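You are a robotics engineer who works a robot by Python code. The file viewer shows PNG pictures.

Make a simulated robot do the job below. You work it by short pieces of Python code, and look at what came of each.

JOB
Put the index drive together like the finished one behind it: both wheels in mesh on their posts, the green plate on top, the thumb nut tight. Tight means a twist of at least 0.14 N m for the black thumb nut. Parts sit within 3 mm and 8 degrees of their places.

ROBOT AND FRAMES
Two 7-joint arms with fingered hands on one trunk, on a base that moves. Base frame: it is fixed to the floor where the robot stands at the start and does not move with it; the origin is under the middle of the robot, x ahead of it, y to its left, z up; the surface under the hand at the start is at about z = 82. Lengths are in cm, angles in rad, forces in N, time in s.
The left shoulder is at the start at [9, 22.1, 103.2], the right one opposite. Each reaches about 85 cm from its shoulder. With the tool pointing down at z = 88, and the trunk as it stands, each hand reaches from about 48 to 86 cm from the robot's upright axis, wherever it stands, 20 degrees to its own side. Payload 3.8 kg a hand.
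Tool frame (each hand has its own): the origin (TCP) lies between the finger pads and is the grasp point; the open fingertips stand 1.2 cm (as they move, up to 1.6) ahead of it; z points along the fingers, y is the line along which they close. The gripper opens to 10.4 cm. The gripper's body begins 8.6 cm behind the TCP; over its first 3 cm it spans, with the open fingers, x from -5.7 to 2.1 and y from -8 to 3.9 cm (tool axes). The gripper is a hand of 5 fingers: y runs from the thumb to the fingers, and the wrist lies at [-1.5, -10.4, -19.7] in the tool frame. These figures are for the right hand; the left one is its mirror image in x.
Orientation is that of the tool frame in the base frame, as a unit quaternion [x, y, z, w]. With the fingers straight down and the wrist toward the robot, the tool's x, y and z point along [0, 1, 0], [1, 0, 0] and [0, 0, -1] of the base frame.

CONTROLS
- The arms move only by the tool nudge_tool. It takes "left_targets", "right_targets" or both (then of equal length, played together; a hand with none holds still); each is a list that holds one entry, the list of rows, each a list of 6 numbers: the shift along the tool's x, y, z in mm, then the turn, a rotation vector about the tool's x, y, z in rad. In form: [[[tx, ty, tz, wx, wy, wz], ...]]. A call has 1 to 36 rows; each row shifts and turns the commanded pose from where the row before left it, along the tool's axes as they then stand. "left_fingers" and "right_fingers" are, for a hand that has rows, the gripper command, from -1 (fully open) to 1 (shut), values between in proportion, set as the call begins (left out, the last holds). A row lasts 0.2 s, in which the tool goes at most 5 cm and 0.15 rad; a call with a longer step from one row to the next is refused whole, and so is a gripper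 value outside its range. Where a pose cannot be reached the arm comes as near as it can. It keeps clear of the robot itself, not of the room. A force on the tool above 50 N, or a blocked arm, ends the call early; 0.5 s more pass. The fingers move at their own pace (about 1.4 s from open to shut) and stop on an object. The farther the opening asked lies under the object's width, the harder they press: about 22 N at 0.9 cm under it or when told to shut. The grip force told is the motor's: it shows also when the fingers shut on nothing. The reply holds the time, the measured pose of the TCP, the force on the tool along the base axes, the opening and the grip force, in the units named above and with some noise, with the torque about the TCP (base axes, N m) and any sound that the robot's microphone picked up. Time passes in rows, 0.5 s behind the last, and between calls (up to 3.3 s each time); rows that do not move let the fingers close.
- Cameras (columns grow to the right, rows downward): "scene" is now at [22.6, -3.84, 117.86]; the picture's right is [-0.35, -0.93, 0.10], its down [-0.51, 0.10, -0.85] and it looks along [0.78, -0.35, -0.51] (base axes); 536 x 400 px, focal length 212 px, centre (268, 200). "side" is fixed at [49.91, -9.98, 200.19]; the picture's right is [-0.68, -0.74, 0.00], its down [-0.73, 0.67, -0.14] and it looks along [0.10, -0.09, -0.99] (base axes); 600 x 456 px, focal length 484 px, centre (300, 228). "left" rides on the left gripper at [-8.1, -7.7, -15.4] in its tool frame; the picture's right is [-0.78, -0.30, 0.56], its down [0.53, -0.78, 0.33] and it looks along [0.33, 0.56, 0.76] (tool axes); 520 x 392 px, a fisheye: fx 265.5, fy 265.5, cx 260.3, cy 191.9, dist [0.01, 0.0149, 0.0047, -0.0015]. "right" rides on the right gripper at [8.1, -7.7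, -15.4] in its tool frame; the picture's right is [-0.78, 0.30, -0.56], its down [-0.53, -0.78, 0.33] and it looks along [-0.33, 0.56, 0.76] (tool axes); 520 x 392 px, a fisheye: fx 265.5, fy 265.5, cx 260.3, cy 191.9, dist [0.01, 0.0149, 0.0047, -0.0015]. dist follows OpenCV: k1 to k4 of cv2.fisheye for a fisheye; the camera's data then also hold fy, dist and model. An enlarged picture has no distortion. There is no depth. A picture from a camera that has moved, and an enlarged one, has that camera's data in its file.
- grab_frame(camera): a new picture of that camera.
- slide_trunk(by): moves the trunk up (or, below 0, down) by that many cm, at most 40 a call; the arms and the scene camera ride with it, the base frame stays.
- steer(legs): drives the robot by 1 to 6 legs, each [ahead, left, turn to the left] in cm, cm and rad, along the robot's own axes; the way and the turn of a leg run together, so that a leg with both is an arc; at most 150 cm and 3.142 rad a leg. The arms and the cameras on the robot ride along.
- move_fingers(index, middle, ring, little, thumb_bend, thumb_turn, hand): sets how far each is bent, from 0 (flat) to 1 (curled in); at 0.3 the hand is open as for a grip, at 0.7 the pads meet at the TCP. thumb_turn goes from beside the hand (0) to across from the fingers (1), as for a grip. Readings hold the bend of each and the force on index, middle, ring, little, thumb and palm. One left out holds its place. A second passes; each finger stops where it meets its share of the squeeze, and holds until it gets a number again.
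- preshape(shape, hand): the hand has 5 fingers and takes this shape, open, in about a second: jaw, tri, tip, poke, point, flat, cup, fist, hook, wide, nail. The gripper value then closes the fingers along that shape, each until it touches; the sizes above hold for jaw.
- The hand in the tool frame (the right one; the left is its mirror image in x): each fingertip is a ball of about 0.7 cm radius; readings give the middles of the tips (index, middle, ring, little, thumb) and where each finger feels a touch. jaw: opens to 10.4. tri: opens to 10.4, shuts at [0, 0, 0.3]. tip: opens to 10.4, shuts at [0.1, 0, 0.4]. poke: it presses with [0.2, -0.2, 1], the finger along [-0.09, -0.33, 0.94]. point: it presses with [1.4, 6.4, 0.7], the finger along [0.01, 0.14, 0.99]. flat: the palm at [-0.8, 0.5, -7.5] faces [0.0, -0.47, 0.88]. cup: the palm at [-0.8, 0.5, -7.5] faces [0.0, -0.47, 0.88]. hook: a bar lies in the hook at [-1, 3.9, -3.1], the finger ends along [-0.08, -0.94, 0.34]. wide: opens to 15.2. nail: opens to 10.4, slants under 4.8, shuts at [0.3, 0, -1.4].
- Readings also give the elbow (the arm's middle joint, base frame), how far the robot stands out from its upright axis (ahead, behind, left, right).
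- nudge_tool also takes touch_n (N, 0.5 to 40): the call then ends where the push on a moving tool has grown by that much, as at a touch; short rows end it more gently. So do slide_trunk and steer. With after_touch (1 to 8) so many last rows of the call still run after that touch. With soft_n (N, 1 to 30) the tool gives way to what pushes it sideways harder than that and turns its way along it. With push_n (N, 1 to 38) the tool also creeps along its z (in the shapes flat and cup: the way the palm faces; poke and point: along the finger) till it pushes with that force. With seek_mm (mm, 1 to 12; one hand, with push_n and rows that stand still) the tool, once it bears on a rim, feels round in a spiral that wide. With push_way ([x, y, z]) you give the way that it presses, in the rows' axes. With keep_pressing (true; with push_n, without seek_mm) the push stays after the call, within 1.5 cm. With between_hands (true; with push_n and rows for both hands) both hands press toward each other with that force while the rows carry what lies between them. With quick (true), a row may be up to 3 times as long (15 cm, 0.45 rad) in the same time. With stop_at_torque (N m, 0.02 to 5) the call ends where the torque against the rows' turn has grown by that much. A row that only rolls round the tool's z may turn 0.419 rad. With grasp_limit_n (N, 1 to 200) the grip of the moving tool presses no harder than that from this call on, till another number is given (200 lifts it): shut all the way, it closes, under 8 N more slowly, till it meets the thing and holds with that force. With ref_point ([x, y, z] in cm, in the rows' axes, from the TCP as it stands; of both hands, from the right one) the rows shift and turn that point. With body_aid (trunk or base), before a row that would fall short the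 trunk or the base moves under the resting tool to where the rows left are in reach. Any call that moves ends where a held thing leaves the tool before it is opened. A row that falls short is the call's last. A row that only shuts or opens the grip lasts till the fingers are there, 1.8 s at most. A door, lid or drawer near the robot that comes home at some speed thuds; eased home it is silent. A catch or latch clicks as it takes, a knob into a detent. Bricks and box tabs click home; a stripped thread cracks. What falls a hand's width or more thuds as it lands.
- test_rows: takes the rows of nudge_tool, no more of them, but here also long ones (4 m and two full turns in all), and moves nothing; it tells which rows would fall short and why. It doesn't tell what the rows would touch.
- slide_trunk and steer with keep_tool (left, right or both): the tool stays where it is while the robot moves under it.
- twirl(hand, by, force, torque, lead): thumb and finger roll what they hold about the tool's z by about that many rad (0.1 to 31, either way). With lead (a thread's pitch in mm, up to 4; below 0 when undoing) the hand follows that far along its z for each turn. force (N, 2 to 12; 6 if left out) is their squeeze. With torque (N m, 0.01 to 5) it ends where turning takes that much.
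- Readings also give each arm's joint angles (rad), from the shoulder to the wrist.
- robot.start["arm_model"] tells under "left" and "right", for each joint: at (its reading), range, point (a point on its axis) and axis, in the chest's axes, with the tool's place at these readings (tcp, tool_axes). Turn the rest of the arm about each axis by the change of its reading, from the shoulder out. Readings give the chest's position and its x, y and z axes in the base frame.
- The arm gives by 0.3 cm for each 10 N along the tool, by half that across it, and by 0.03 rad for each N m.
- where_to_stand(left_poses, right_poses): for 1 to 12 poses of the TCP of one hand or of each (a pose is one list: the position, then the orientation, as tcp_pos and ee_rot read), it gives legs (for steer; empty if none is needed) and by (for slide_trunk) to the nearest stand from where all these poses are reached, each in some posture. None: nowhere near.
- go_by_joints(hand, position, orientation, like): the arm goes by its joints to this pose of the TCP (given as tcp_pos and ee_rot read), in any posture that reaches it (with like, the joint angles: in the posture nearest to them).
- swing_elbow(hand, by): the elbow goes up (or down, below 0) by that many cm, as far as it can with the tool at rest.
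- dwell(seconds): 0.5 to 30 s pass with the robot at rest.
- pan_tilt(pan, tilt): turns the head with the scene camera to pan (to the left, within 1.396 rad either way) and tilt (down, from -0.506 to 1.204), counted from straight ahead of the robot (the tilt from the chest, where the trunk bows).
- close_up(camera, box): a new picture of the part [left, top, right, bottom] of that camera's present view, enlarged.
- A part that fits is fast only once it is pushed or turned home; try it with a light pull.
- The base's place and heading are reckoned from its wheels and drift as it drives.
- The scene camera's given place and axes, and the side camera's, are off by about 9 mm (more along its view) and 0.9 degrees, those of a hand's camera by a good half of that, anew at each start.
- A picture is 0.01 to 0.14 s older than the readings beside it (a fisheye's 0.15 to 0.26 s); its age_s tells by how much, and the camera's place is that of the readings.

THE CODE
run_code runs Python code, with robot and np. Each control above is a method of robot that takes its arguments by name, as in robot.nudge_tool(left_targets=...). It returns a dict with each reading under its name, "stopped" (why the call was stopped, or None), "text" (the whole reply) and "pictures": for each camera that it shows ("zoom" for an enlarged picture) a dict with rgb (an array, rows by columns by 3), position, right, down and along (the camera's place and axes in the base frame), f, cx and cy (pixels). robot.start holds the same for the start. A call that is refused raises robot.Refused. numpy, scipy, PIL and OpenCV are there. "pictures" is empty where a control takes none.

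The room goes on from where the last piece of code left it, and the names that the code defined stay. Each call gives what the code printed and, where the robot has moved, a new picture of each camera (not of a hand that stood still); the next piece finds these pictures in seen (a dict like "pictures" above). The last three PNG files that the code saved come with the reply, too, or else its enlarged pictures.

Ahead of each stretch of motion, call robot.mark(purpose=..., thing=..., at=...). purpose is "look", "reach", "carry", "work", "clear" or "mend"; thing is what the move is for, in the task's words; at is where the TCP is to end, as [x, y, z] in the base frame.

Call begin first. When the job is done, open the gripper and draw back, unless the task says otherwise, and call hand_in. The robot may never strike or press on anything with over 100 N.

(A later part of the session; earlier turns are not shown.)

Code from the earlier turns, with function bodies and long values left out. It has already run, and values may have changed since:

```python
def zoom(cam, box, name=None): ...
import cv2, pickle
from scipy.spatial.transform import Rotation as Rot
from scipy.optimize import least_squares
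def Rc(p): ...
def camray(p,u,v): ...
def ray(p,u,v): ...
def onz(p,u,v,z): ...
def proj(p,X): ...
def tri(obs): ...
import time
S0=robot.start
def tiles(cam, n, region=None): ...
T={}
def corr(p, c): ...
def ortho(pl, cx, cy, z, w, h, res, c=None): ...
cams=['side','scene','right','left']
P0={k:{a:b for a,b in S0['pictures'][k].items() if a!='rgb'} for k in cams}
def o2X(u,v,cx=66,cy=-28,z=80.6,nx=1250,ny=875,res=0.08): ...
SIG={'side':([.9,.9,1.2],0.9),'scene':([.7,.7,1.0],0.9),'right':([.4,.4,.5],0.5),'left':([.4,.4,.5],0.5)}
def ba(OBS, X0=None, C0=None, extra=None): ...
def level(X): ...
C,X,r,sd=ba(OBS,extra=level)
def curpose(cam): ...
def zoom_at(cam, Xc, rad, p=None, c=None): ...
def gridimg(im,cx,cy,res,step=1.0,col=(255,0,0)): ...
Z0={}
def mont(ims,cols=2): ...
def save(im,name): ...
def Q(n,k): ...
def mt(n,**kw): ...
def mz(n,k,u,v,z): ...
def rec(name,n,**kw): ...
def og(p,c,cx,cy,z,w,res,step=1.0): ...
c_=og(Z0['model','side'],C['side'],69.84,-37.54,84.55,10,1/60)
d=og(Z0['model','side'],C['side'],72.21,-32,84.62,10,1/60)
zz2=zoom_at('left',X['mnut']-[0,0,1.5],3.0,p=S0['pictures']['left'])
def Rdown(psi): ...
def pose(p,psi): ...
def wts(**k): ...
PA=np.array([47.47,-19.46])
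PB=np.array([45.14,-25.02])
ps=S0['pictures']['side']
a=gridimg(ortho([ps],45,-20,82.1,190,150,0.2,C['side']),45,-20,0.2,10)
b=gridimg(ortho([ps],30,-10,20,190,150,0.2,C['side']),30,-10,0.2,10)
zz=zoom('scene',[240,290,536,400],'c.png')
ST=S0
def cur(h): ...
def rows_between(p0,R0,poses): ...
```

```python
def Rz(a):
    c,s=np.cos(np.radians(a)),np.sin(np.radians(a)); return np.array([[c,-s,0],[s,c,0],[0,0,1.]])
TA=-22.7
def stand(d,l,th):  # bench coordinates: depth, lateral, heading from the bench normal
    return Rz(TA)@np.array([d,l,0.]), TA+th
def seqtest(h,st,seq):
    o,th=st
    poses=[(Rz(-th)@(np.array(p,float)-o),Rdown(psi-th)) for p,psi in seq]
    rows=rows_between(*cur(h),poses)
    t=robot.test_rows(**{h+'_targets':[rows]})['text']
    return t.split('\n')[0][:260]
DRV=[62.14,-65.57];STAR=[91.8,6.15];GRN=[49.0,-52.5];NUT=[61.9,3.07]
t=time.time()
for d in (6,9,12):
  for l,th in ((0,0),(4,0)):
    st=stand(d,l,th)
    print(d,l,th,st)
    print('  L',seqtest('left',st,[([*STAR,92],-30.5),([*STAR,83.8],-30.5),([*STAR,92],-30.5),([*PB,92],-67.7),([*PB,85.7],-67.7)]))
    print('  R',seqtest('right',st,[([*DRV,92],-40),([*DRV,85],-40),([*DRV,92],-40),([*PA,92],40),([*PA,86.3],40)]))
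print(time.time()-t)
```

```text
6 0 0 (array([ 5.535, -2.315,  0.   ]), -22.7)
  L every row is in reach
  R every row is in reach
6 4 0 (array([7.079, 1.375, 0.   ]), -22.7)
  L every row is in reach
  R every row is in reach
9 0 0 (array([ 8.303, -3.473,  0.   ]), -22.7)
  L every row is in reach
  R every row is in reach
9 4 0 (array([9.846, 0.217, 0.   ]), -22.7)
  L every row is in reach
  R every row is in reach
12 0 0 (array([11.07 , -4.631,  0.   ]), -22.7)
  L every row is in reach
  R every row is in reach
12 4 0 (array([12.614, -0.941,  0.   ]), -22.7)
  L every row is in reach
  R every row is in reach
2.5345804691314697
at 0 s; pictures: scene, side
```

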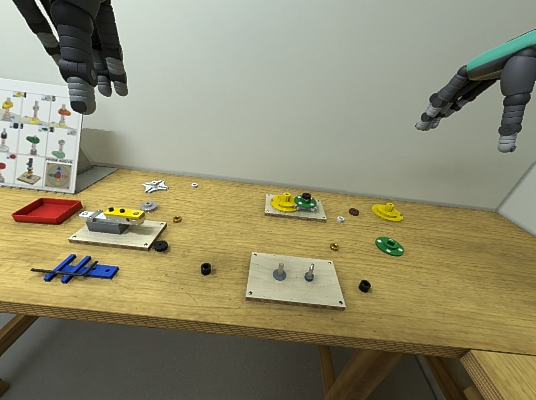

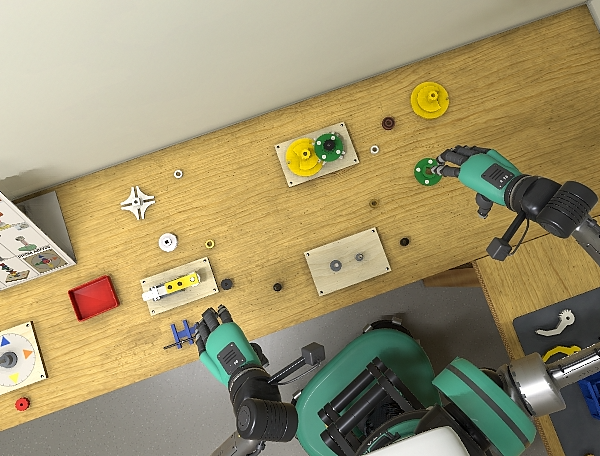

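```python
st=stand(9,2,0); print(st)
def sh(s): return 'ok' if s.startswith('every') else s[22:170]
for p1 in (-110,-95,-80,-65,-20,10,25,40,55):
    print('pick',p1,sh(seqtest('right',st,[([*DRV,92],p1),([*DRV,85],p1)])))
for p2 in (-150,-130,-110,-90,-70,-45,-20,60,90,105,120,135,150):
    print('place',p2,sh(seqtest('right',st,[([*DRV,92],-30),([55,-40,95],(p2-30)/2),([*PA,92],p2),([*PA,86.3],p2)])))
```

```text
(array([ 9.075, -1.628,  0.   ]), -22.7)
pick -110 short: row 1, 2 (row 1: joint 2 at its end (1 is at the shoulder); short by 4.4 cm and 0.175 rad; the last pose is in reach with the trunk moved by 
pick -95 short: row 1, 2 (row 1: joint 2 at its end (1 is at the shoulder); short by 2.5 cm and 0.087 rad; another posture of the arm reaches the last pose; 
pick -80 ok
pick -65 ok
pick -20 ok
pick 10 ok
pick 25 short: row 1, 2 (row 1: joint 2 at its end (1 is at the shoulder); short by 2.5 cm and 0.052 rad; the last pose is in reach with the trunk moved by 
pick 40 short: row 1, 2 (row 1: joint 2 at its end (1 is at the shoulder); short by 5.5 cm and 0.157 rad; no clear posture reaches the last pose from here; 
pick 55 short: row 1, 2 (row 1: joint 2 at its end (1 is at the shoulder); short by 8.0 cm and 0.297 rad; no clear posture reaches the last pose from here; 
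place -150 short: row 3, 4 (row 3: joint 2, 6 at its end (1 is at the shoulder); short by 21.9 cm and 1.03 rad; another posture of the arm reaches the last pos
place -130 short: row 3, 4 (row 3: joint 2, 6 at its end (1 is at the shoulder); short by 19.2 cm and 0.768 rad; another posture of the arm reaches the last po
place -110 short: row 3, 4 (row 3: joint 2, 6 at its end (1 is at the shoulder); short by 16.4 cm and 0.524 rad; another posture of the arm reaches the last po
place -90 short: row 3, 4 (row 3: joint 2, 6 at its end (1 is at the shoulder); short by 13.3 cm and 0.314 rad; another posture of the arm reaches the last po
place -70 short: row 3, 4 (row 3: joint 2 at its end (1 is at the shoulder); short by 10.0 cm and 0.157 rad; another posture of the arm reaches the last pose;
place -45 short: row 3, 4 (row 3: joint 2 at its end (1 is at the shoulder); short by 4.8 cm and 0.035 rad; another posture of the arm reaches the last pose; 
place -20 ok
place 60 ok
place 90 ok
place 105 ok
place 120 short: row 3, 4 (row 3: joint 2 at its end (1 is at the shoulder); short by 0.8 cm and 0.052 rad; another posture of the arm reaches the last pose; 
place 135 short: row 3, 4 (row 3: joint 2 at its end (1 is at the shoulder); short by 3.9 cm and 0.244 rad; another posture of the arm reaches the last pose; 
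place 150 short: row 3, 4 (row 3: joint 2 at its end (1 is at the shoulder); short by 6.8 cm and 0.489 rad; another posture of the arm reaches the last pose;
at 0 s; pictures: scene, side
```

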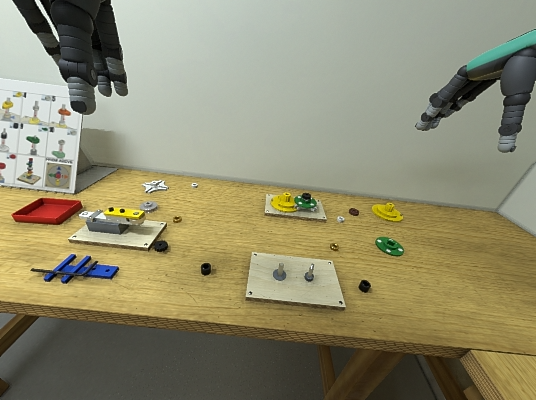

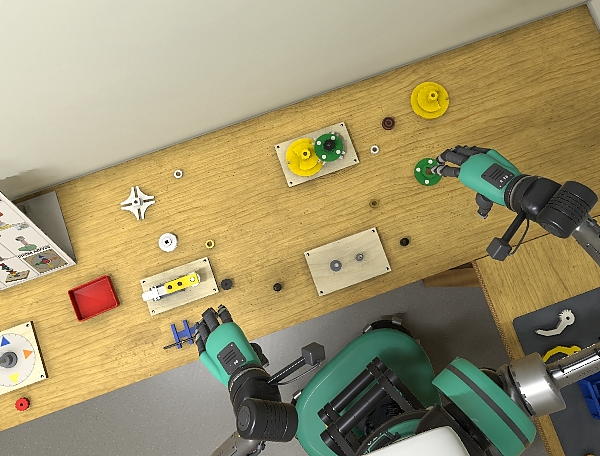

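```python
AM=S0['arm_model']
def fk(h,q,full=False):
    m=AM[h]; R=np.eye(3); t=np.zeros(3); pts=[];axs=[]
    for i in range(7):
        a=np.array(m['axis'][i]); a=a/np.linalg.norm(a); p=np.array(m['point'][i])
        pts.append(R@p+t); axs.append(R@a)
        Ri=Rot.from_rotvec(a*(q[i]-m['at'][i])).as_matrix()
        t=R@(p-Ri@p)+t; R=R@Ri
    P=R@np.array(m['tcp'])+t; RR=R@np.array(m['tool_axes']).T
    return (P,RR,np.array(pts),np.array(axs)) if full else (P,RR)
CH0=(np.array(S0['chest position']),np.array(S0['chest axes']).T)
def ik(h,p,R,q0,ch=CH0,wm=0.02):
    pc=ch[1].T@(np.array(p)-ch[0]); Rcq=ch[1].T@R; rg=np.array(AM[h]['range'])
    def f(q):
        P,RR=fk(h,q); return np.r_[P-pc,30*Rot.from_matrix(RR@Rcq.T).as_rotvec(),wm*(q-q0)]
    s=least_squares(f,np.clip(q0,rg[:,0]+1e-3,rg[:,1]-1e-3),bounds=(rg[:,0],rg[:,1]))
    return s.x,np.linalg.norm(s.fun[:6])
def iksols(h,p,psi,st,n=12,dz=0):
    o,th=st; pp=Rz(-th)@(np.array(p,float)-o)-[0,0,dz]; R=Rdown(psi-th); rg=np.array(AM[h]['range']); out=[]
    rng=np.random.default_rng(0)
    for i in range(n):
        q,e=ik(h,pp,R,rng.uniform(rg[:,0],rg[:,1]) if i else np.array(AM[h]['at']))
        if e<0.1:
            pts=fk(h,q,True)[2]@CH0[1].T+CH0[0]
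            out.append((np.min(np.minimum(q-rg[:,0],rg[:,1]-q)),q,pts[3]))
    return out
for p,psi in (([*DRV,85],-85),([*DRV,85],-70),([*PA,86.3],112),([*PA,86.3],125)):
    print(p,psi)
    for m,q,e in iksols('right',p,psi,st,14): print('   ',round(m,2),q,e)
```

```text
[62.14, -65.57, 85] -85
    0.0 [-1.152  2.566  1.326  0.853  1.129 -1.39   1.423] [ 34.934 -35.561 105.955]
    0.0 [ 2.258  0.4   -2.566  0.845  1.756 -1.131  1.455] [ 35.325 -31.947 111.677]
    0.0 [ 1.557  0.458 -0.748  0.846 -2.862  1.619 -1.988] [ 35.535 -33.163  97.281]
    0.1 [ 1.786 -0.303  1.349  0.846 -1.748 -1.134  0.625] [ 37.723 -16.097 101.828]
    0.0 [-1.152  2.566  1.326  0.853  1.129 -1.39   1.423] [ 34.934 -35.561 105.955]
    0.0 [-1.152  2.566  1.327  0.854 -2.013  1.391 -1.718] [ 34.934 -35.561 105.956]
    0.36 [ 1.715  0.554 -1.178  0.846 -2.5    1.552 -1.853] [ 35.186 -35.102 100.621]
    0.57 [ 1.923  0.581 -1.663  0.846 -2.127  1.434 -1.745] [ 35.012 -35.615 104.676]
    0.29 [ 2.17   0.49  -2.277  0.846 -1.645  1.238 -1.68 ] [ 35.125 -33.82  109.664]
    0.23 [ 1.551 -0.168  0.73   0.845  1.96   1.37  -2.49 ] [ 37.453 -19.123  96.551]
    0.38 [ 1.534  0.434 -0.672  0.846  0.21  -1.625  1.126] [ 35.615 -32.666  96.754]
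    0.43 [ 1.663  0.532 -1.048  0.846  0.537 -1.576  1.252] [ 35.271 -34.673  99.566]
[62.14, -65.57, 85] -70
    0.0 [-0.887  2.566  0.785  0.998  1.531 -1.054  1.284] [ 33.459 -36.21  111.203]
    0.0 [ 2.327  0.498 -2.566  0.998  1.711 -0.964  1.279] [ 33.692 -34.589 112.992]
    0.0 [ 1.445  0.506 -0.594  0.998 -2.862  1.546 -2.249] [ 34.149 -34.758  94.918]
    0.05 [ 1.855 -0.356  1.515  0.998 -1.673 -0.983  0.222] [ 37.414 -14.638 103.315]
    0.04 [-0.938  2.529  0.909  0.998 -1.707  1.104 -1.862] [ 33.362 -36.942 110.09 ]
    0.4 [ 1.652  0.658 -1.107  0.998 -2.464  1.451 -2.065] [ 33.493 -37.833  99.498]
    0.72 [ 1.954  0.697 -1.709  0.998 -2.067  1.287 -1.926] [ 33.214 -38.559 105.183]
    0.42 [ 2.164  0.636 -2.141  0.998 -1.775  1.139 -1.869] [ 33.307 -37.393 109.248]
    0.16 [ 1.51  -0.205  0.778  0.998  2.097  1.301 -2.844] [ 37.021 -18.145  95.337]
    0.48 [ 1.488  0.554 -0.719  0.998  0.385 -1.528  0.944] [ 33.947 -35.759  95.966]
[np.float64(47.47), np.float64(-19.46), 86.3] 112
    0.19 [ 1.341  0.43  -0.87   1.763  1.783 -1.816 -1.055] [ 33.872 -32.167  91.304]
    0.0 [ 2.723  0.196 -2.566  1.762  0.116  1.078  1.147] [ 29.657 -26.142 123.677]
    0.03 [-1.035  2.538  1.358  1.762 -0.75   1.279  1.788] [ 34.058 -36.253 108.953]
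    0.18 [ 1.332  0.423 -0.859  1.763  1.774 -1.825 -1.053] [ 33.829 -31.995  91.073]
    0.0 [-0.921  2.566  1.223  1.762 -0.644  1.222  1.716] [ 33.677 -35.636 111.522]
    0.02 [-0.999  2.545  1.316  1.762 -0.718  1.261  1.767] [ 33.952 -36.095 109.749]
[np.float64(47.47), np.float64(-19.46), 86.3] 125
    0.07 [ 1.366  0.355 -0.886  1.677  1.808 -1.941 -1.232] [ 34.762 -30.057  91.595]
    0.0 [ 2.697  0.115 -2.566  1.677  0.1    1.219  0.985] [ 30.338 -23.809 123.308]
    0.06 [ 1.362  0.351 -0.88   1.677  1.804 -1.946 -1.23 ] [ 34.736 -29.969  91.479]
at 0 s; pictures: none, as the robot has not moved
```

```python
za=zoom('side',[340,230,520,370]); zb=zoom('scene',[270,320,420,400]); zc=zoom('right',[0,240,170,392]); zd=zoom('left',[330,270,520,392])
g=lambda im:np.uint8(255*(im/255)**0.6)
save(mont([g(za['rgb']),g(zb['rgb']),g(zc['rgb']),g(zd['rgb'])]),'a.png')
Z0['leg','side'],Z0['leg','scene'],Z0['leg','right'],Z0['leg','left']=za,zb,zc,zd
```

```text
at 0 s; pictures: a.png
```

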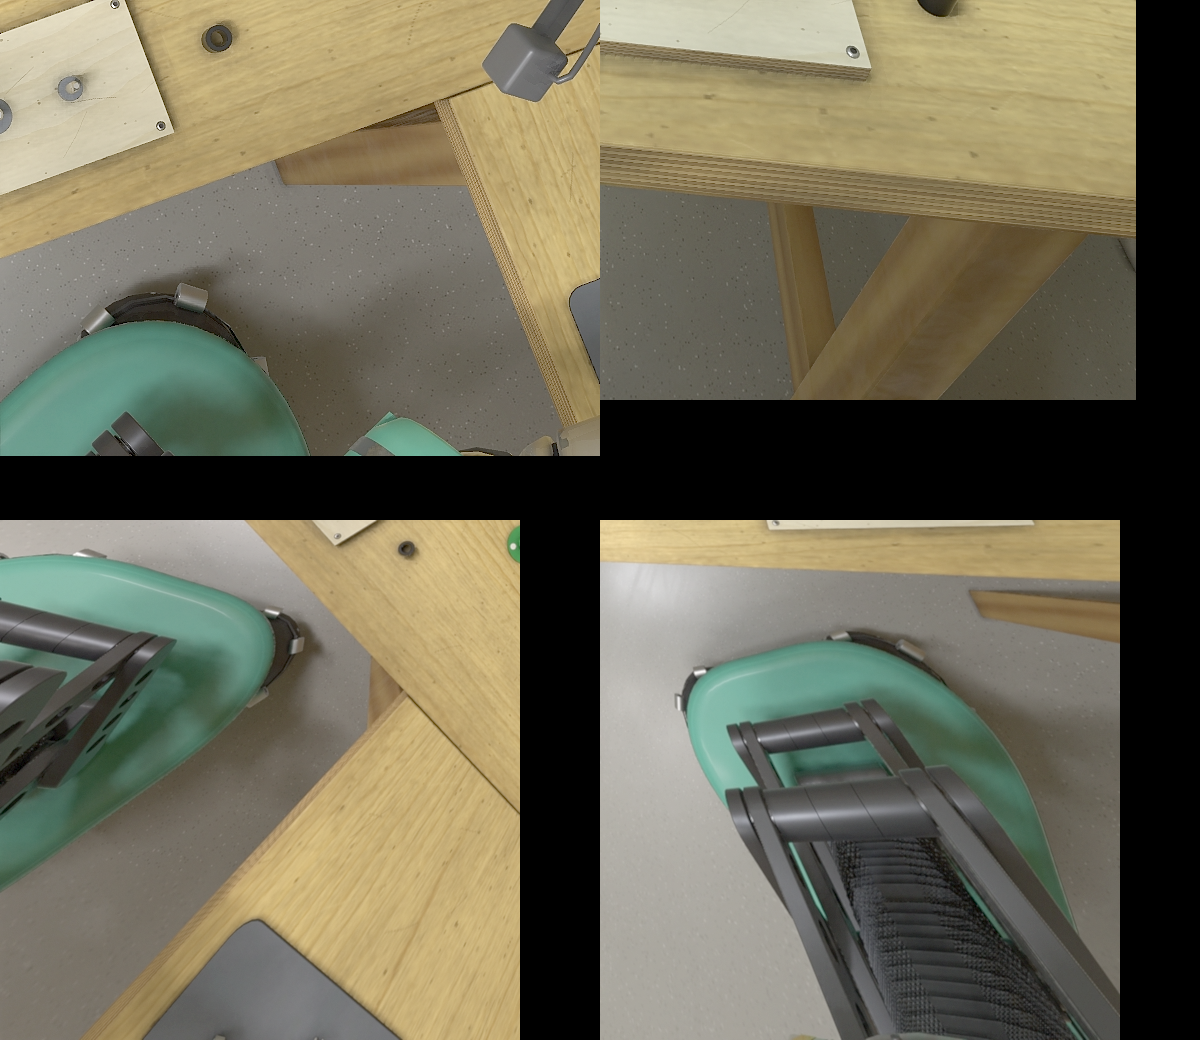

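```python
bc=lambda X:Rz(-TA)@np.array(X)
f1,e=mt('leg',side=(285,184),left=(983,618)); print('foot',f1,e,bc(f1))
print('foot on floor',bc(mz('leg','side',285,184,0)),bc(mz('leg','left',983,618,0)),bc(mz('leg','left',970,591,0)))
print('roller',mt('leg',side=(192,297),left=(909,649),right=(296,645)), mt('leg',side=(98,320),left=(840,636),right=(272,612)))
print('bar upper',mt('leg',left=(738,795),right=(60,678)))
print('corner',mt('leg',side=(445,99),right=(410,697)), bc(mt('leg',side=(445,99),right=(410,697))[0]))
for z in (20,40,60): print(z,bc(mz('leg','side',465,186,z)),bc(mz('leg','left',1119,643,z)))
```

```text
foot [ 14.51  -47.751  -0.928] 0.236 [ 31.814 -38.452  -0.928]
foot on floor [ 32.13 -38.2    0.  ] [ 31.647 -38.13    0.   ] [ 37.593 -38.279   0.   ]
roller (array([ 15.58 , -27.578,  15.731]), np.float64(0.173)) (array([ 20.814, -17.829,  15.855]), np.float64(0.174))
bar upper (array([-28.915,  37.777, -63.531]), np.float64(8.059))
corner (array([ 23.834, -47.914,  74.218]), np.float64(0.164)) [ 40.478 -35.005  74.218]
20 [ 26.806 -52.572  20.   ] [ 30.906 -44.17   20.   ]
40 [ 29.335 -45.644  40.   ] [ 32.769 -34.049  40.   ]
60 [ 31.863 -38.717  60.   ] [ 34.631 -23.929  60.   ]
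at 0 s; pictures: none, as the robot has not moved
```

```python
def okseq(h,st,seq): return seqtest(h,st,seq).startswith('every')
for d,l in ((9,2),(11,2),(11,-1),(9,-1),(11,5),(13,2)):
    st=stand(d,l,0)
    p1=[p for p in (-100,-95,-90,-85,-80,-75) if okseq('right',st,[([*DRV,92],p),([*DRV,84.5],p)])]
    p2=[p for p in (105,110,115,120,125) if okseq('right',st,[([*DRV,92],-80),([55,-40,93],10),([*PA,92],p),([*PA,86],p)])]
    sb=[p for p in (-157.7,-67.7,22.3) if okseq('left',st,[([*STAR,92],-30.5),([*STAR,83.5],-30.5),([*STAR,95],-30.5),([*PB,92],p),([*PB,85.5],p)])]
    nb=[p for p in (-130,-110,-90,-70,-55,-40) if okseq('left',st,[([*NUT,92],-50),([*NUT,82.5],-50),([*NUT,92],-50),([*PB,92],p),([*PB,87],p)])]
    print(d,l,p1,p2,sb,nb)
```

```text
9 2 [-80, -75] [105, 110, 115] [-157.7, -67.7, 22.3] [-130, -110, -90, -70, -55, -40]
11 2 [-90, -85, -80, -75] [105, 110, 115, 120] [-157.7, -67.7, 22.3] [-130, -110, -90, -70, -55, -40]
11 -1 [-90, -85, -80, -75] [105] [-157.7, -67.7, 22.3] [-130, -110, -90, -70, -55, -40]
9 -1 [-75] [] [-157.7, -67.7, 22.3] [-130, -110, -90, -70, -55, -40]
11 5 [-95, -90, -85, -80, -75] [105, 110, 115, 120, 125] [-157.7, -67.7, 22.3] [-130, -110, -90, -70, -55, -40]
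13 2 [-100, -95, -90, -85, -80, -75] [105, 110, 115, 120, 125] [-157.7, -67.7, 22.3] [-130, -110, -90, -70, -55, -40]
at 0 s; pictures: scene, side
```

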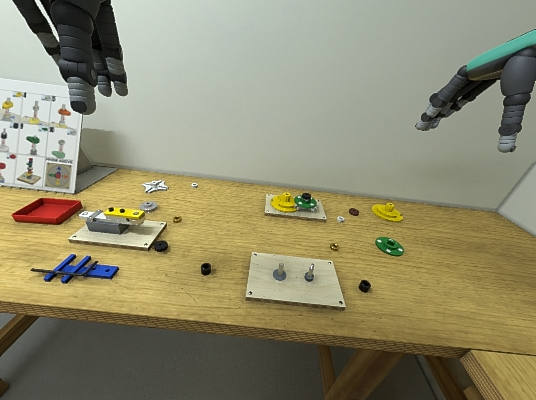

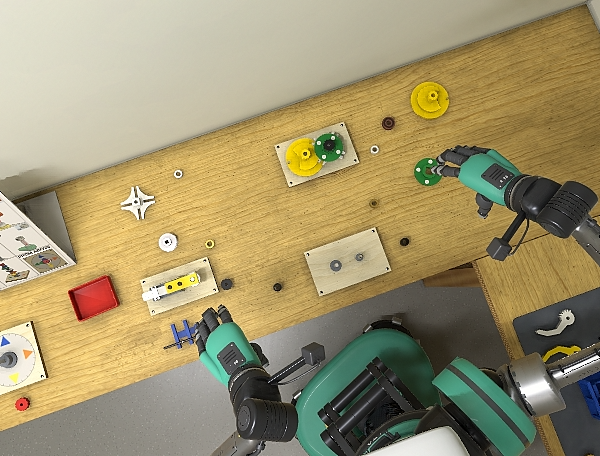

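```python
a=gridimg(ortho(T['side'],66,-62,82.1,30,30,0.05,C['side']),66,-62,0.05,2)
b=gridimg(ortho(T['scene'],66,-62,82.1,30,30,0.05,C['scene']),66,-62,0.05,2)
c_=gridimg(ortho(T['side'],94,4,82.1,30,30,0.05,C['side']),94,4,0.05,2)
d=gridimg(ortho(T['left'],94,4,82.1,30,30,0.05,C['left']),94,4,0.05,2)
save(mont([a,b,c_,d]),'a.png')
zz=zoom('side',[420,120,600,280]); 
o=gridimg(ortho([zz],36,-42,128.8,30,30,0.05,C['side']),36,-42,0.05,2)
save(mont([zz['rgb'],o]),'b.png')
```

```text
at 0 s; pictures: a.png, b.png
```

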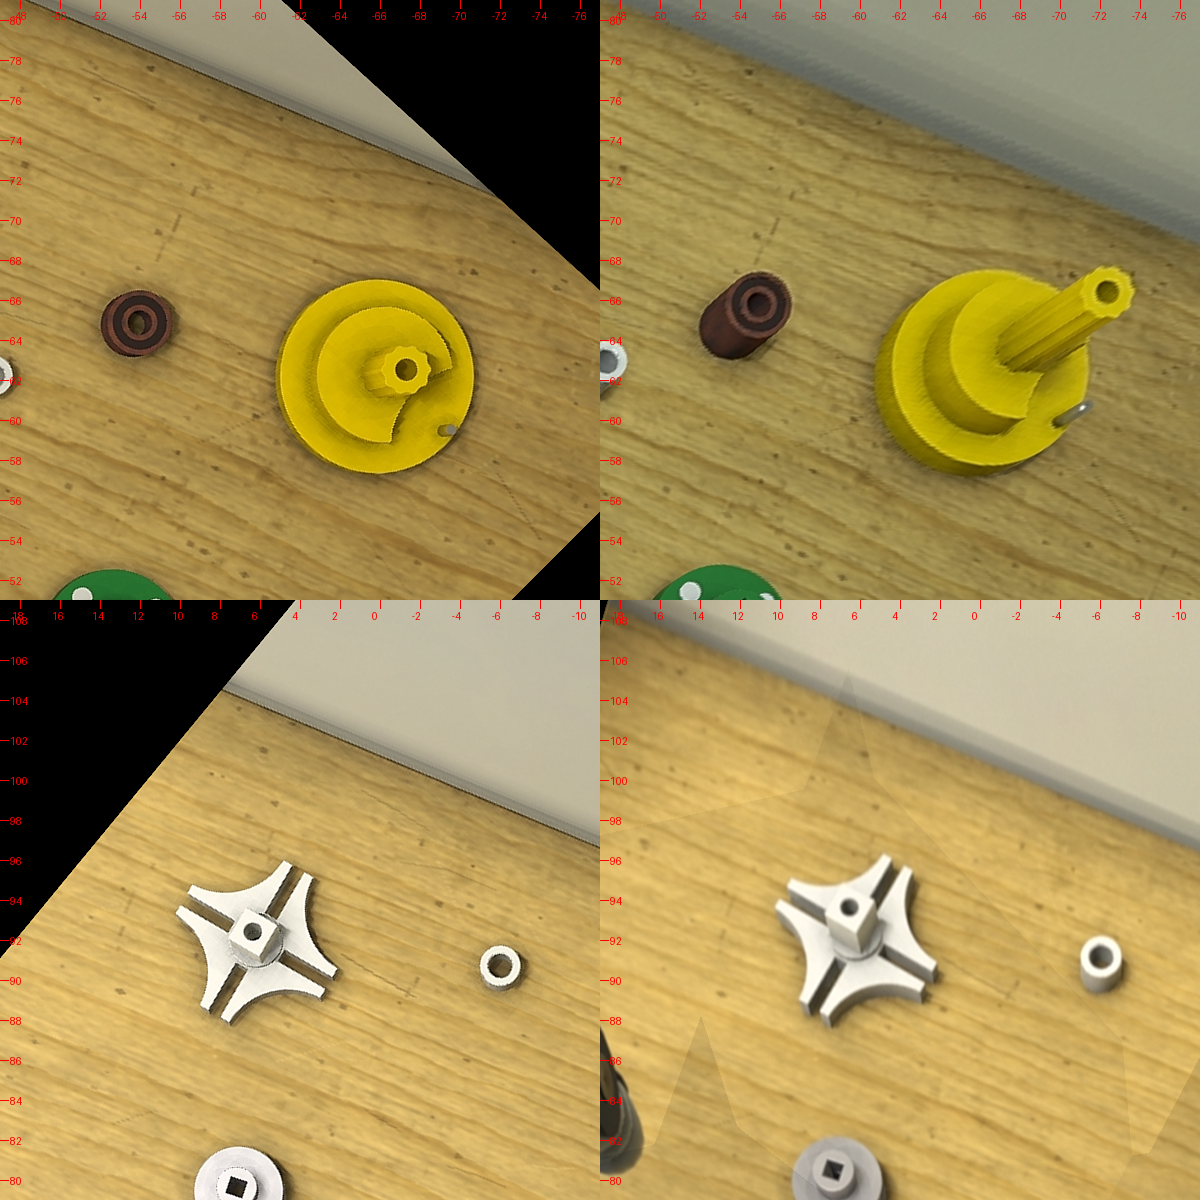

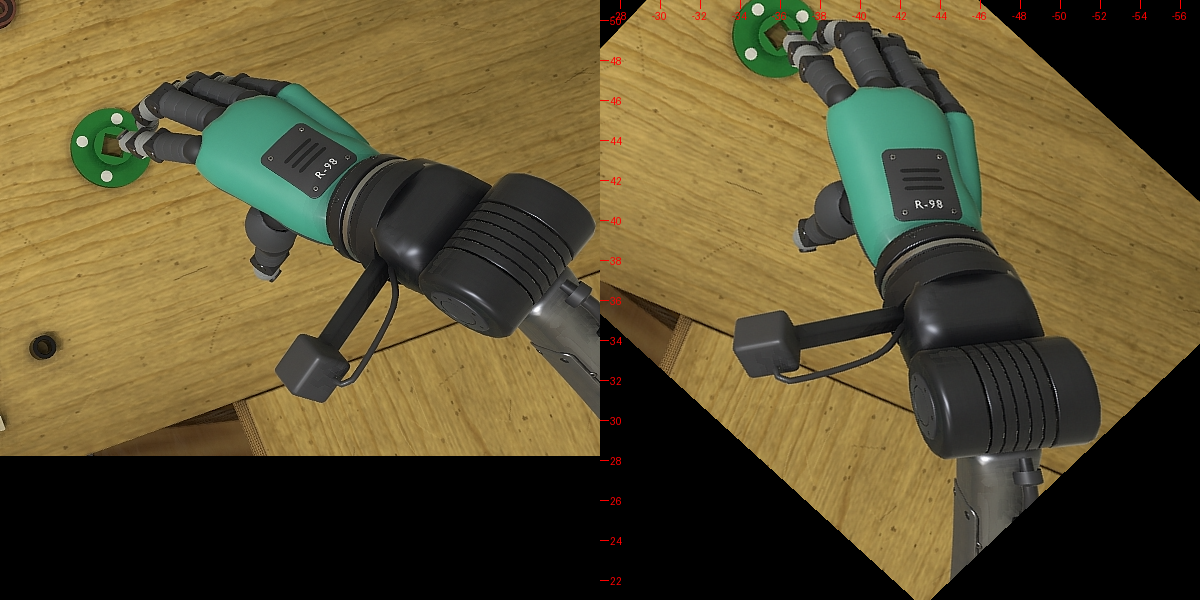

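```python
KEYS=['tcp_pos','ee_rot','contact_force','moment','opening','gripper_force','shape','bend','finger forces','fingertips','joint angles','elbow']
def upd(r,h=None,full=False):
    global ST
    ST={**ST,**{k:v for k,v in r.items() if k!='pictures'}}
    print('t',r.get('time'),'stopped:',r.get('stopped'))
    if full: print(r['text']); return
    known=set(r.keys())
    for line in r['text'].split('\n'):
        if line.split(':')[0] not in known: print('  >',line)
    for hh in ([h] if isinstance(h,str) else h or []):
        R=Rot.from_quat(r[hh+'_ee_rot']).as_matrix()
        print(f"  {hh}: pos",np.array(r[hh+'_tcp_pos']),'yaw',round(np.degrees(np.arctan2(R[1,1],R[0,1])),2),'z',R[:,2],'F',r[hh+'_contact_force'],'M',r[hh+'_moment'])
        print('     open',r[hh+'_opening'],'grip',r[hh+'_gripper_force'],'ff',r[hh+'_finger forces'],'bend',r[hh+'_bend'])
        print('     tips',r[hh+'_fingertips'])
        print('     q',r[hh+'_joint angles'],'elbow',r[hh+'_elbow'],'chest',r.get('chest position'))
robot.mark(purpose='reach',thing='yellow driver wheel',at=[62.1,-65.6,85.0])
r=robot.steer(legs=[[12.14,1.67,-0.396]]); upd(r,full=True)
r=robot.pan_tilt(pan=0.0,tilt=0.55); upd(r)
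```

```text
t 2.2 stopped: None
time: 2.2
left_tcp_pos: [60.12, -16.48, 114.41]
left_ee_rot: [0.829, 0.559, 0.001, 0.0]
left_contact_force: [-0.3, -0.3, -0.6]
left_moment: [0.0, -0.02, 0.01]
left_opening: 10.4
left_gripper_force: 0.1
left_shape: jaw
left_bend: [0.3, 0.3, 0.3, 0.3, 0.3, 0.97]
left_finger forces: [0.0, 0.1, 0.0, 0.0, 0.0, 0.0]
left_fingertips: [[-0.61, 5.84, 0.3], [1.09, 5.9, 0.4], [2.86, 6.05, 0.02], [4.29, 5.71, -1.92], [-0.05, -5.91, 0.16]]
left_joint angles: [2.199, 0.374, -1.016, 1.623, 1.285, -2.011, 1.105]
left_elbow: [56.16, 14.28, 114.03]
right_tcp_pos: [35.93, -56.76, 113.42]
right_ee_rot: [0.83, 0.558, 0.0, 0.001]
right_contact_force: [-0.1, 0.3, -0.4]
right_moment: [-0.01, 0.02, 0.0]
right_opening: 10.36
right_gripper_force: 0.0
right_shape: jaw
right_bend: [0.3, 0.3, 0.3, 0.3, 0.3, 0.97]
right_finger forces: [0.1, 0.1, 0.0, 0.1, 0.0, 0.0]
right_fingertips: [[0.57, 5.82, 0.24], [-1.09, 5.99, 0.37], [-2.74, 5.9, -0.03], [-4.25, 5.76, -1.92], [0.01, -5.86, 0.18]]
right_joint angles: [0.843, 2.065, 0.021, 1.759, 2.044, -1.412, 0.178]
right_elbow: [-1.81, -46.36, 116.81]
trunk travel left (down, up): [-12.5, 33.1]
robot x, y, heading: [12.31, -0.74, -0.387]
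stands out: [57.9, 38.4, 38.0, 54.8]
chest position: [17.09, -2.58, 104.27]
chest axes: [[0.889, -0.3606, -0.2822], [0.3759, 0.9267, 0.0], [0.2615, -0.1061, 0.9594]]
head pan, tilt: [-0.37, 0.276]
t 3.5 stopped: None
at 4 s; pictures: scene, right, left, side
```

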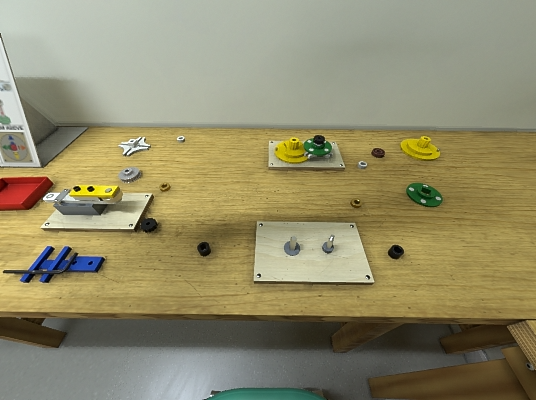

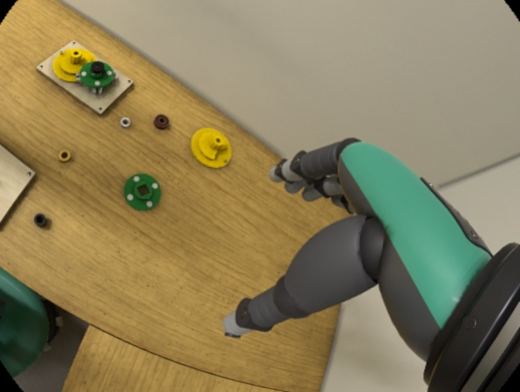

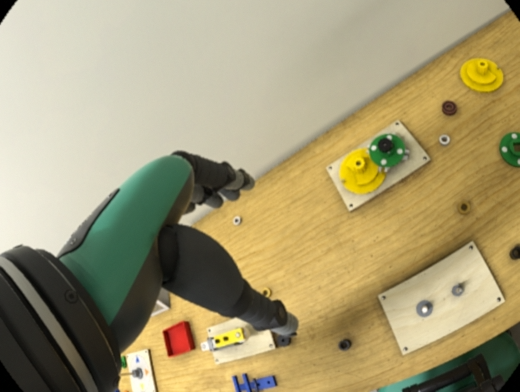

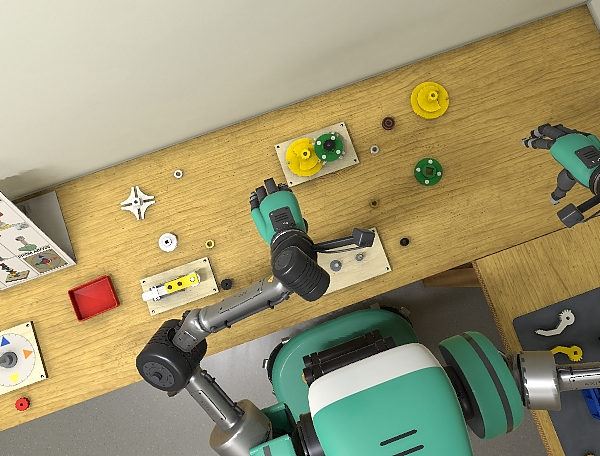

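```python
ZT,ZB=82.1,83.12
def gray(im): return cv2.cvtColor(im,cv2.COLOR_RGB2GRAY).astype(np.float32)
def bp(g,res,lo=0.045,hi=0.35):
    g=np.log(g+8); return cv2.GaussianBlur(g,(0,0),lo/res)-cv2.GaussianBlur(g,(0,0),hi/res)
RES=0.04
REFC=C['side'].copy()
refT=ortho(T['side'],62,-28,ZT,100,80,RES,REFC); refB=ortho(T['side'],62,-28,ZB,100,80,RES,REFC)
def ref2X(u,v,z): return np.array([62-(v-1000)*RES,-28-(u-1250)*RES,z])
def pick(ref,mask,n,mind):
    g=bp(gray(ref),RES); e=cv2.cornerMinEigenVal(g,31,3); e[mask==0]=0; e=cv2.GaussianBlur(e,(0,0),6); e[mask==0]=0
    out=[]
    for i in range(n):
        v,u=np.unravel_index(e.argmax(),e.shape)
        if e[v,u]<=0: break
        out.append((u,v)); cv2.circle(e,(int(u),int(v)),int(mind/RES),0,-1)
    return out
U,V=np.meshgrid(np.arange(2500),np.arange(2000)); GX=62-(V-1000)*RES; GY=-28-(U-1250)*RES
GD=GX*np.cos(np.radians(TA))+GY*np.sin(np.radians(TA)); GL=-GX*np.sin(np.radians(TA))+GY*np.cos(np.radians(TA))
mT=(GD>43.5)&(GD<91)&(cv2.erode((refT.sum(2)>0).astype(np.uint8),np.ones((91,91)))>0)
for n,rad in (('bear',4.3),('brass1',3.5),('brass2',3.5),('green',6.5),('knob',8),('nut',4),('pulley',5),('ringW1',3.5),('ringW2',3.5),('star',7.2)): mT&=np.hypot(GX-X[n][0],GY-X[n][1])>rad
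for c_ in ((53.2,-5.6),(40.3,-35.8)): mT&=np.hypot(GX-c_[0],GY-c_[1])>3.8
def box(a,b,m): 
    A,B=bc(X[a]),bc(X[b]); return (GD>min(A[0],B[0])-m)&(GD<max(A[0],B[0])+m)&(GL>min(A[1],B[1])-m)&(GL<max(A[1],B[1])+m)
mT&=~box('w1','w3',3.3)&~box('m1','m3',3.3)&~((GL>26)&(GD<70))&~((GY<-52)&(GX<53))
mB=box('w1','w3',-0.45)
for c_,rad in ((PA,2.7),(PB,2.5)): mB&=np.hypot(GX-c_[0],GY-c_[1])>rad
for n in ('w1','w2','w3','w4'): mB&=np.hypot(GX-X[n][0],GY-X[n][1])>1.7
LM={}
HP=28
PS={k:v for k,v in S0['pictures']['side'].items() if k!='rgb'}
def addlm(name,ref,u,v,z,grp):
    Xp=ref2X(u,v,z); q=corr(PS,REFC); d=Rc(q).T@(Xp-q['position'])
    LM[name]=dict(X=Xp,grp=grp,tpl=ref[v-HP-20:v+HP+21,u-HP-20:u+HP+21].copy(),sideray=d/np.linalg.norm(d))
vis=refT.copy()
for i,(u,v) in enumerate(pick(refT,mT.astype(np.uint8),90,4.0)): addlm(f't{i}',refT,u,v,ZT,'T'); cv2.circle(vis,(int(u),int(v)),HP,(255,0,0),2)
for i,(u,v) in enumerate(pick(refB,mB.astype(np.uint8),12,2.2)): addlm(f'b{i}',refB,u,v,ZB,'B'); cv2.circle(vis,(int(u),int(v)),HP,(0,0,255),2)
for n in ('w1','w2','w3','w4','m1','m2','m3','m4','o2','o3'):
    u=int(round(1250-(X[n][1]+28)/RES)); v=int(round(1000-(X[n][0]-62)/RES)); addlm(n,refB,u,v,ZB,'S')
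save(cv2.resize(vis,None,fx=.5,fy=.5,interpolation=cv2.INTER_AREA),'a.png')
for i in range(3):
    r=robot.grab_frame(camera='right'); p=r['pictures']['right']; print(p['position'],p['along'],{k:v for k,v in r.items() if 'right_tcp' in k or 'right_ee' in k})
print(r['text'][:300])
```

```text
[ 31.82 -46.3  128.67] [ 0.388 -0.52  -0.761] {}
[ 31.82 -46.3  128.67] [ 0.388 -0.52  -0.761] {}
[ 31.82 -46.3  128.67] [ 0.388 -0.52  -0.761] {}
taken
at 4 s; pictures: a.png
```

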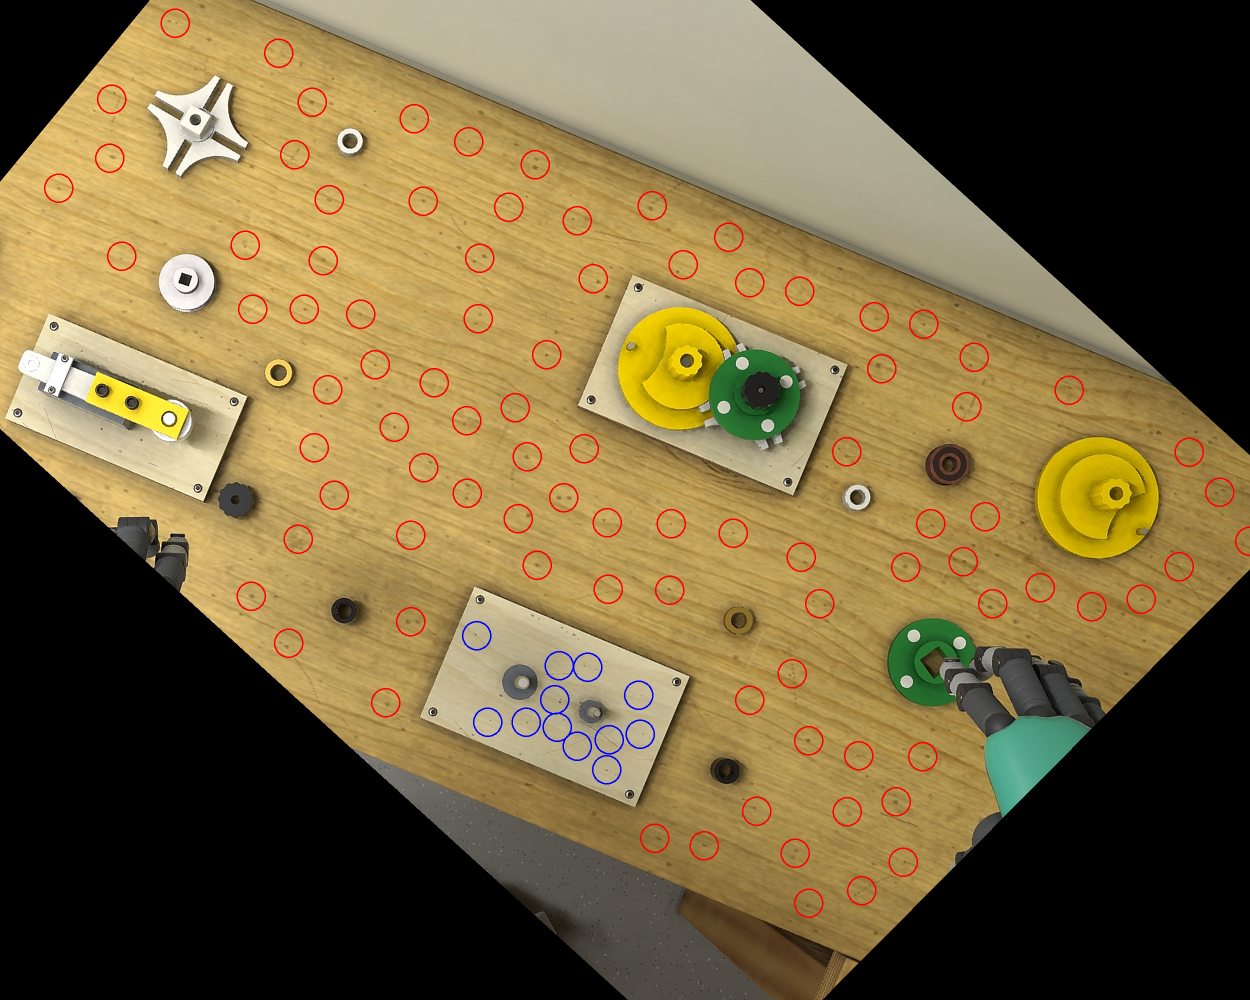

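```python
from scipy.sparse import lil_matrix
LM={k:v for k,v in LM.items() if v['tpl'].shape[:2]==(2*HP+41,2*HP+41)}
for l in LM.values():
    hp=HP if l['grp']!='S' else 14
    l['bp']=bp(gray(l['tpl']),RES)[HP+20-hp:HP+21+hp,HP+20-hp:HP+21+hp]; l['hp']=hp
VIEWS=[]; EP={0:np.zeros(3),1:np.zeros(3)}; CUR_EP=1
def vpose(v,p=None):
    p=p or v['pose']; q=corr(corr(p,C[v['cam']]),v['n']) 
    if v['ep']!=CUR_EP:
        e=EP[v['ep']]; R=Rz(np.degrees(e[2])); q['position']=R@q['position']+[e[0],e[1],0]
        for k in ('right','down','along'): q[k]=R@q[k]
    return q
def match(v,search=0.8,thr=0.6):
    obs={}; qs=[vpose(v,p) for p in v['pics']]; q0=vpose(v)
    for n,l in LM.items():
        if l.get('off'): continue
        Xp=l['X']; best=None
        for q in qs:
            if (Xp-q['position'])@q['along']<3: continue
            uv=proj(q,Xp)[0]; H,W=q['rgb'].shape[:2]; m=min(uv[0],uv[1],W-uv[0],H-uv[1])
            if m>10 and (best is None or m>best[0]): best=(m,q)
        if best is None: continue
        s=int(search/RES); hw=l['hp']+s+15; w=2*hw*RES
        im=ortho([best[1]],Xp[0],Xp[1],Xp[2],w,w,RES)
        if (im[15:-15,15:-15].sum(2)==0).mean()>0.15: continue
        g=bp(gray(im),RES)[15:-14,15:-14]
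        r=cv2.matchTemplate(g,l['bp'],cv2.TM_CCOEFF_NORMED); j,i=np.unravel_index(r.argmax(),r.shape)
        if r[j,i]<thr or min(i,j)<1 or i>=r.shape[1]-1 or j>=r.shape[0]-1: continue
        gx=(r[j,i+1]-r[j,i-1])/2; gy=(r[j+1,i]-r[j-1,i])/2
        Hs=np.array([[r[j,i+1]+r[j,i-1]-2*r[j,i],(r[j+1,i+1]+r[j-1,i-1]-r[j+1,i-1]-r[j-1,i+1])/4],[0,r[j+1,i]+r[j-1,i]-2*r[j,i]]]);Hs[1,0]=Hs[0,1]
        dd=np.clip(-np.linalg.solve(Hs,[gx,gy]),-1,1)
        Y=Xp+np.array([-(j+dd[1]-s)*RES,-(i+dd[0]-s)*RES,0])
        d=Rc(q0).T@(Y-q0['position']); D=np.linalg.norm(d)
        obs[n]=(d/D,(0.025 if l['grp']!='S' else 0.05)/D+0.0002)
    v['obs']={**{k:o for k,o in v.get('obs',{}).items() if k not in LM},**obs}; return len(obs)
PTS={}  # free 3D points
def BA(verbose=True):
    global ZT,ZB,ZS
    names=[n for n in LM]; free=[n for n in PTS if sum(n in v['obs'] for v in VIEWS)>=2]
    nv=len(VIEWS); o_v=24+3+3; o_l=o_v+6*nv; o_f=o_l+2*len(names)
    x0=np.r_[np.concatenate([C[k] for k in cams]),EP[0],ZT,ZB,ZS,np.concatenate([v['n'] for v in VIEWS]),np.concatenate([LM[n]['X'][:2] for n in names]),np.concatenate([PTS[n] for n in free]) if free else []]
    alln=names+free; idx={n:i for i,n in enumerate(alln)}; gi=np.array(['TBS'.index(LM[n]['grp']) for n in names])
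    O_=[(j,idx[n],d,s) for j,v in enumerate(VIEWS) for n,(d,s) in v['obs'].items() if n in idx]
    vi=np.array([o[0] for o in O_]); li=np.array([o[1] for o in O_]); dd=np.array([o[2] for o in O_]); sg=np.array([o[3] for o in O_])
    e1=np.cross(dd,[0,1,0]); e1/=np.linalg.norm(e1,axis=1)[:,None]; e2=np.cross(dd,e1)
    ci=np.array([cams.index(v['cam']) for v in VIEWS]); R0=np.array([Rc(v['pose']) for v in VIEWS]); p0=np.array([v['pose']['position'] for v in VIEWS]); old=np.array([v['ep']!=CUR_EP for v in VIEWS])
    sv=np.array([[1e-4]*6 if v['cam']=='side' else [.04]*3+[.0012]*3 for v in VIEWS])
    sc=np.concatenate([np.r_[SIG[k][0],[np.radians(SIG[k][1])]*3] for k in cams])
    def f(x):
        Cc=x[:24].reshape(4,6); N=x[o_v:o_l].reshape(-1,6); XX=np.r_[np.c_[x[o_l:o_f].reshape(-1,2),x[27:30][gi]],x[o_f:].reshape(-1,3)]
        P=p0+np.einsum('nij,nj->ni',R0,Cc[ci,:3]); R=R0@Rot.from_rotvec(Cc[ci,3:]).as_matrix()
        P=P+np.einsum('nij,nj->ni',R,N[:,:3]); R=R@Rot.from_rotvec(N[:,3:]).as_matrix()
        E=Rz(np.degrees(x[26])); P[old]=P[old]@E.T+[x[24],x[25],0]; R[old]=E@R[old]
        u=np.einsum('nji,nj->ni',R[vi],XX[li]-P[vi]); u/=np.linalg.norm(u,axis=1)[:,None]
        r=np.c_[(u*e1).sum(1),(u*e2).sum(1)]/sg[:,None]
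        m=np.linalg.norm(r,axis=1); r=r*(np.sqrt(4*np.log1p(m**2/4))/(m+1e-12))[:,None]
        return np.r_[r.ravel(),x[:24]/sc,x[24:27]/[.5,.5,.01],(N/sv).ravel(),(x[o_l:o_f]-x0[o_l:o_f])/5]
    x=x0.copy(); lam=1e-6
    for it in range(25):
        r=f(x); J=np.empty((len(r),len(x)))
        for k in range(len(x)):
            x2=x.copy(); x2[k]+=1e-6; J[:,k]=(f(x2)-r)/1e-6
        H=J.T@J
        while True:
            dx=-np.linalg.solve(H+lam*np.diag(np.diag(H))+1e-9*np.eye(len(x)),J.T@r); r2=f(x+dx)
            if r2@r2<=r@r or lam>1e3: break
            lam*=10
        x=x+dx; lam=max(lam/10,1e-12)
        if r@r-r2@r2<0.02: break
    for i,k in enumerate(cams): C[k]=x[6*i:6*i+6].copy()
    EP[0]=x[24:27].copy(); ZT,ZB,ZS=x[27:30]
    for j,v in enumerate(VIEWS): v['n']=x[o_v+6*j:o_v+6*j+6].copy()
    for i,n in enumerate(names): LM[n]['X']=np.r_[x[o_l+2*i:o_l+2*i+2],x[27+gi[i]]]
    for i,n in enumerate(free): PTS[n]=x[o_f+3*i:o_f+3*i+3].copy()
    sd=np.sqrt(np.diag(np.linalg.inv(H))); m=np.linalg.norm(r2[:2*len(O_)].reshape(-1,2),axis=1)
    if verbose:
        print('it',it,'Z',x[27:30],sd[27:30],'ep0',EP[0],'w1',LM['w1']['X'],sd[o_l+2*idx['w1']:][:2])
        for i,k in enumerate(cams): print(' ',k,C[k][:3],np.degrees(C[k][3:]),'sd',sd[6*i:6*i+3],np.degrees(sd[6*i+3:6*i+6]))
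        for j,v in enumerate(VIEWS): print('  ',j,v['cam'],(vi==j).sum(),'med',np.round(np.median(m[vi==j]),2),v['n'][:3],np.degrees(v['n'][3:]))
ZS=83.17
for l in LM.values():
    if l['grp']=='S': l['X']=l['X']+[0,0,0.05]
nop=lambda p:{k:v for k,v in p.items() if k!='rgb'}
VIEWS.append(dict(cam='side',pose=PS,ep=1,n=np.zeros(6),pics=T['side'],obs={n:(l['sideray'],0.00015) for n,l in LM.items()}))
for k in cams[1:]:
    v=dict(cam=k,pose=P0[k],ep=0,n=np.zeros(6),pics=T[k]); VIEWS.append(v); print(k,match(v))
t=time.time();BA();print(time.time()-t)
```

```text
scene 101
right 104
left 73
it 5 Z [81.983 83.189 83.245] [0.544 0.535 0.535] ep0 [ 0.019  0.023 -0.001] w1 [ 54.07  -16.3    83.245] [0.344 0.358]
  side [ 0.262  0.199 -0.38 ] [-0.941 -0.192 -0.204] sd [0.388 0.383 0.696] [0.098 0.108 0.394]
  scene [-0.273 -0.037 -0.627] [ 0.206  0.186 -0.344] sd [0.292 0.337 0.314] [0.081 0.26  0.166]
  right [-0.398  0.052  0.459] [-0.626  0.261 -0.162] sd [0.274 0.287 0.311] [0.179 0.124 0.233]
  left [-0.001 -0.314 -0.55 ] [ 0.183 -0.42  -0.361] sd [0.279 0.267 0.307] [0.182 0.128 0.232]
   0 side 110 med 0.07 [ 0.  0. -0.] [-0. -0. -0.]
   1 scene 101 med 0.08 [-0.001 -0.    -0.001] [ 0.001  0.001 -0.002]
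   2 right 104 med 0.12 [-0.004  0.     0.003] [-0.012  0.005 -0.003]
   3 left 73 med 0.16 [-0.    -0.003 -0.004] [ 0.003 -0.008 -0.007]
0.6925125122070312
at 4 s; pictures: none, as the robot has not moved
```

```python
def newview(cam,n=3,maxd=70,search=0.8,region=None):
    p=curpose(cam); v=dict(cam=cam,pose=nop(p),ep=CUR_EP,n=np.zeros(6),full=p); H,W=p['rgb'].shape[:2]
    q=vpose(v); Xs=np.array([l['X'] for l in LM.values()]); uv=proj(q,Xs)
    ok=(uv[:,0]>8)&(uv[:,0]<W-8)&(uv[:,1]>8)&(uv[:,1]<H-8)&((Xs-q['position'])@q['along']>3)&(np.linalg.norm(Xs-q['position'],axis=1)<maxd)
    uv=uv[ok]; pics=[]; w,h=W/n,H/n
    while len(uv)>0 and len(pics)<9:
        best=None
        for a in np.linspace(0,W-w,17):
            for b in np.linspace(0,H-h,13):
                s=(uv[:,0]>a+6)&(uv[:,0]<a+w-6)&(uv[:,1]>b+6)&(uv[:,1]<b+h-6)
                if best is None or s.sum()>best[0].sum(): best=(s,a,b)
        s,a,b=best
        if s.sum()<2: break
        try: pics.append(zoom(cam,[float(a),float(b),float(a+w),float(b+h)]))
        except Exception as e: print(e)
        uv=uv[~s]
    v['pics']=pics; k=match(v,search); print(cam,'tiles',len(pics),'matched',k)
    if k>=4: VIEWS.append(v)
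    return v
V1={k:newview(k,n=4 if k=='scene' else 3,maxd=90,search=1.4) for k in cams[1:]}
BA()
for v in V1.values(): match(v,0.4)
BA()
save(np.zeros((8,8,3),np.uint8),'a.png')
```

```text
scene tiles 9 matched 103
right tiles 4 matched 81
left tiles 8 matched 90
it 9 Z [82.001 83.202 83.257] [0.371 0.365 0.365] ep0 [0.054 0.001 0.002] w1 [ 54.252 -16.225  83.257] [0.207 0.169]
  side [0.21  0.01  0.052] [-1.009 -0.254 -0.235] sd [0.232 0.233 0.472] [0.069 0.074 0.2  ]
  scene [-0.317 -0.04  -0.354] [ 0.201  0.289 -0.254] sd [0.179 0.224 0.17 ] [0.054 0.162 0.135]
  right [-0.427 -0.009  0.624] [-0.667  0.244 -0.019] sd [0.224 0.222 0.244] [0.125 0.086 0.161]
  left [ 0.053 -0.449 -0.363] [ 0.256 -0.431 -0.265] sd [0.239 0.178 0.171] [0.126 0.09  0.161]
   0 side 110 med 0.1 [0. 0. 0.] [-0. -0. -0.]
   1 scene 101 med 0.07 [-0.006 -0.021 -0.006] [-0.002 -0.014 -0.018]
   2 right 104 med 0.14 [-0.049 -0.003  0.032] [-0.03   0.03  -0.034]
   3 left 73 med 0.17 [ 0.037 -0.003 -0.01 ] [-0.017  0.038  0.01 ]
   4 scene 103 med 0.07 [0.005 0.021 0.005] [0.004 0.016 0.016]
   5 right 81 med 0.15 [ 0.045  0.003 -0.028] [ 0.017 -0.025  0.034]
   6 left 90 med 0.14 [-0.037 -0.001  0.008] [ 0.022 -0.046 -0.015]
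it 1 Z [82.018 83.22  83.273] [0.371 0.365 0.365] ep0 [ 0.06  -0.008  0.002] w1 [ 54.273 -16.202  83.273] [0.207 0.169]
  side [0.184 0.007 0.04 ] [-1.01  -0.257 -0.249] sd [0.232 0.233 0.472] [0.069 0.074 0.2  ]
  scene [-0.341 -0.059 -0.358] [ 0.202  0.278 -0.262] sd [0.179 0.224 0.17 ] [0.054 0.162 0.135]
  right [-0.435 -0.045  0.614] [-0.66   0.24  -0.029] sd [0.224 0.222 0.244] [0.125 0.086 0.161]
  left [ 0.019 -0.449 -0.357] [ 0.249 -0.436 -0.275] sd [0.239 0.178 0.171] [0.126 0.09  0.161]
   0 side 110 med 0.1 [0. 0. 0.] [-0. -0. -0.]
   1 scene 101 med 0.08 [-0.007 -0.021 -0.007] [-0.002 -0.015 -0.016]
   2 right 104 med 0.13 [-0.049 -0.003  0.033] [-0.029  0.03  -0.034]
   3 left 73 med 0.17 [ 0.038 -0.004 -0.01 ] [-0.016  0.038  0.009]
   4 scene 104 med 0.07 [0.006 0.021 0.006] [0.003 0.017 0.015]
   5 right 82 med 0.13 [ 0.045  0.002 -0.029] [ 0.017 -0.026  0.033]
   6 left 90 med 0.14 [-0.038 -0.001  0.008] [ 0.021 -0.046 -0.015]
at 4 s; pictures: a.png
```

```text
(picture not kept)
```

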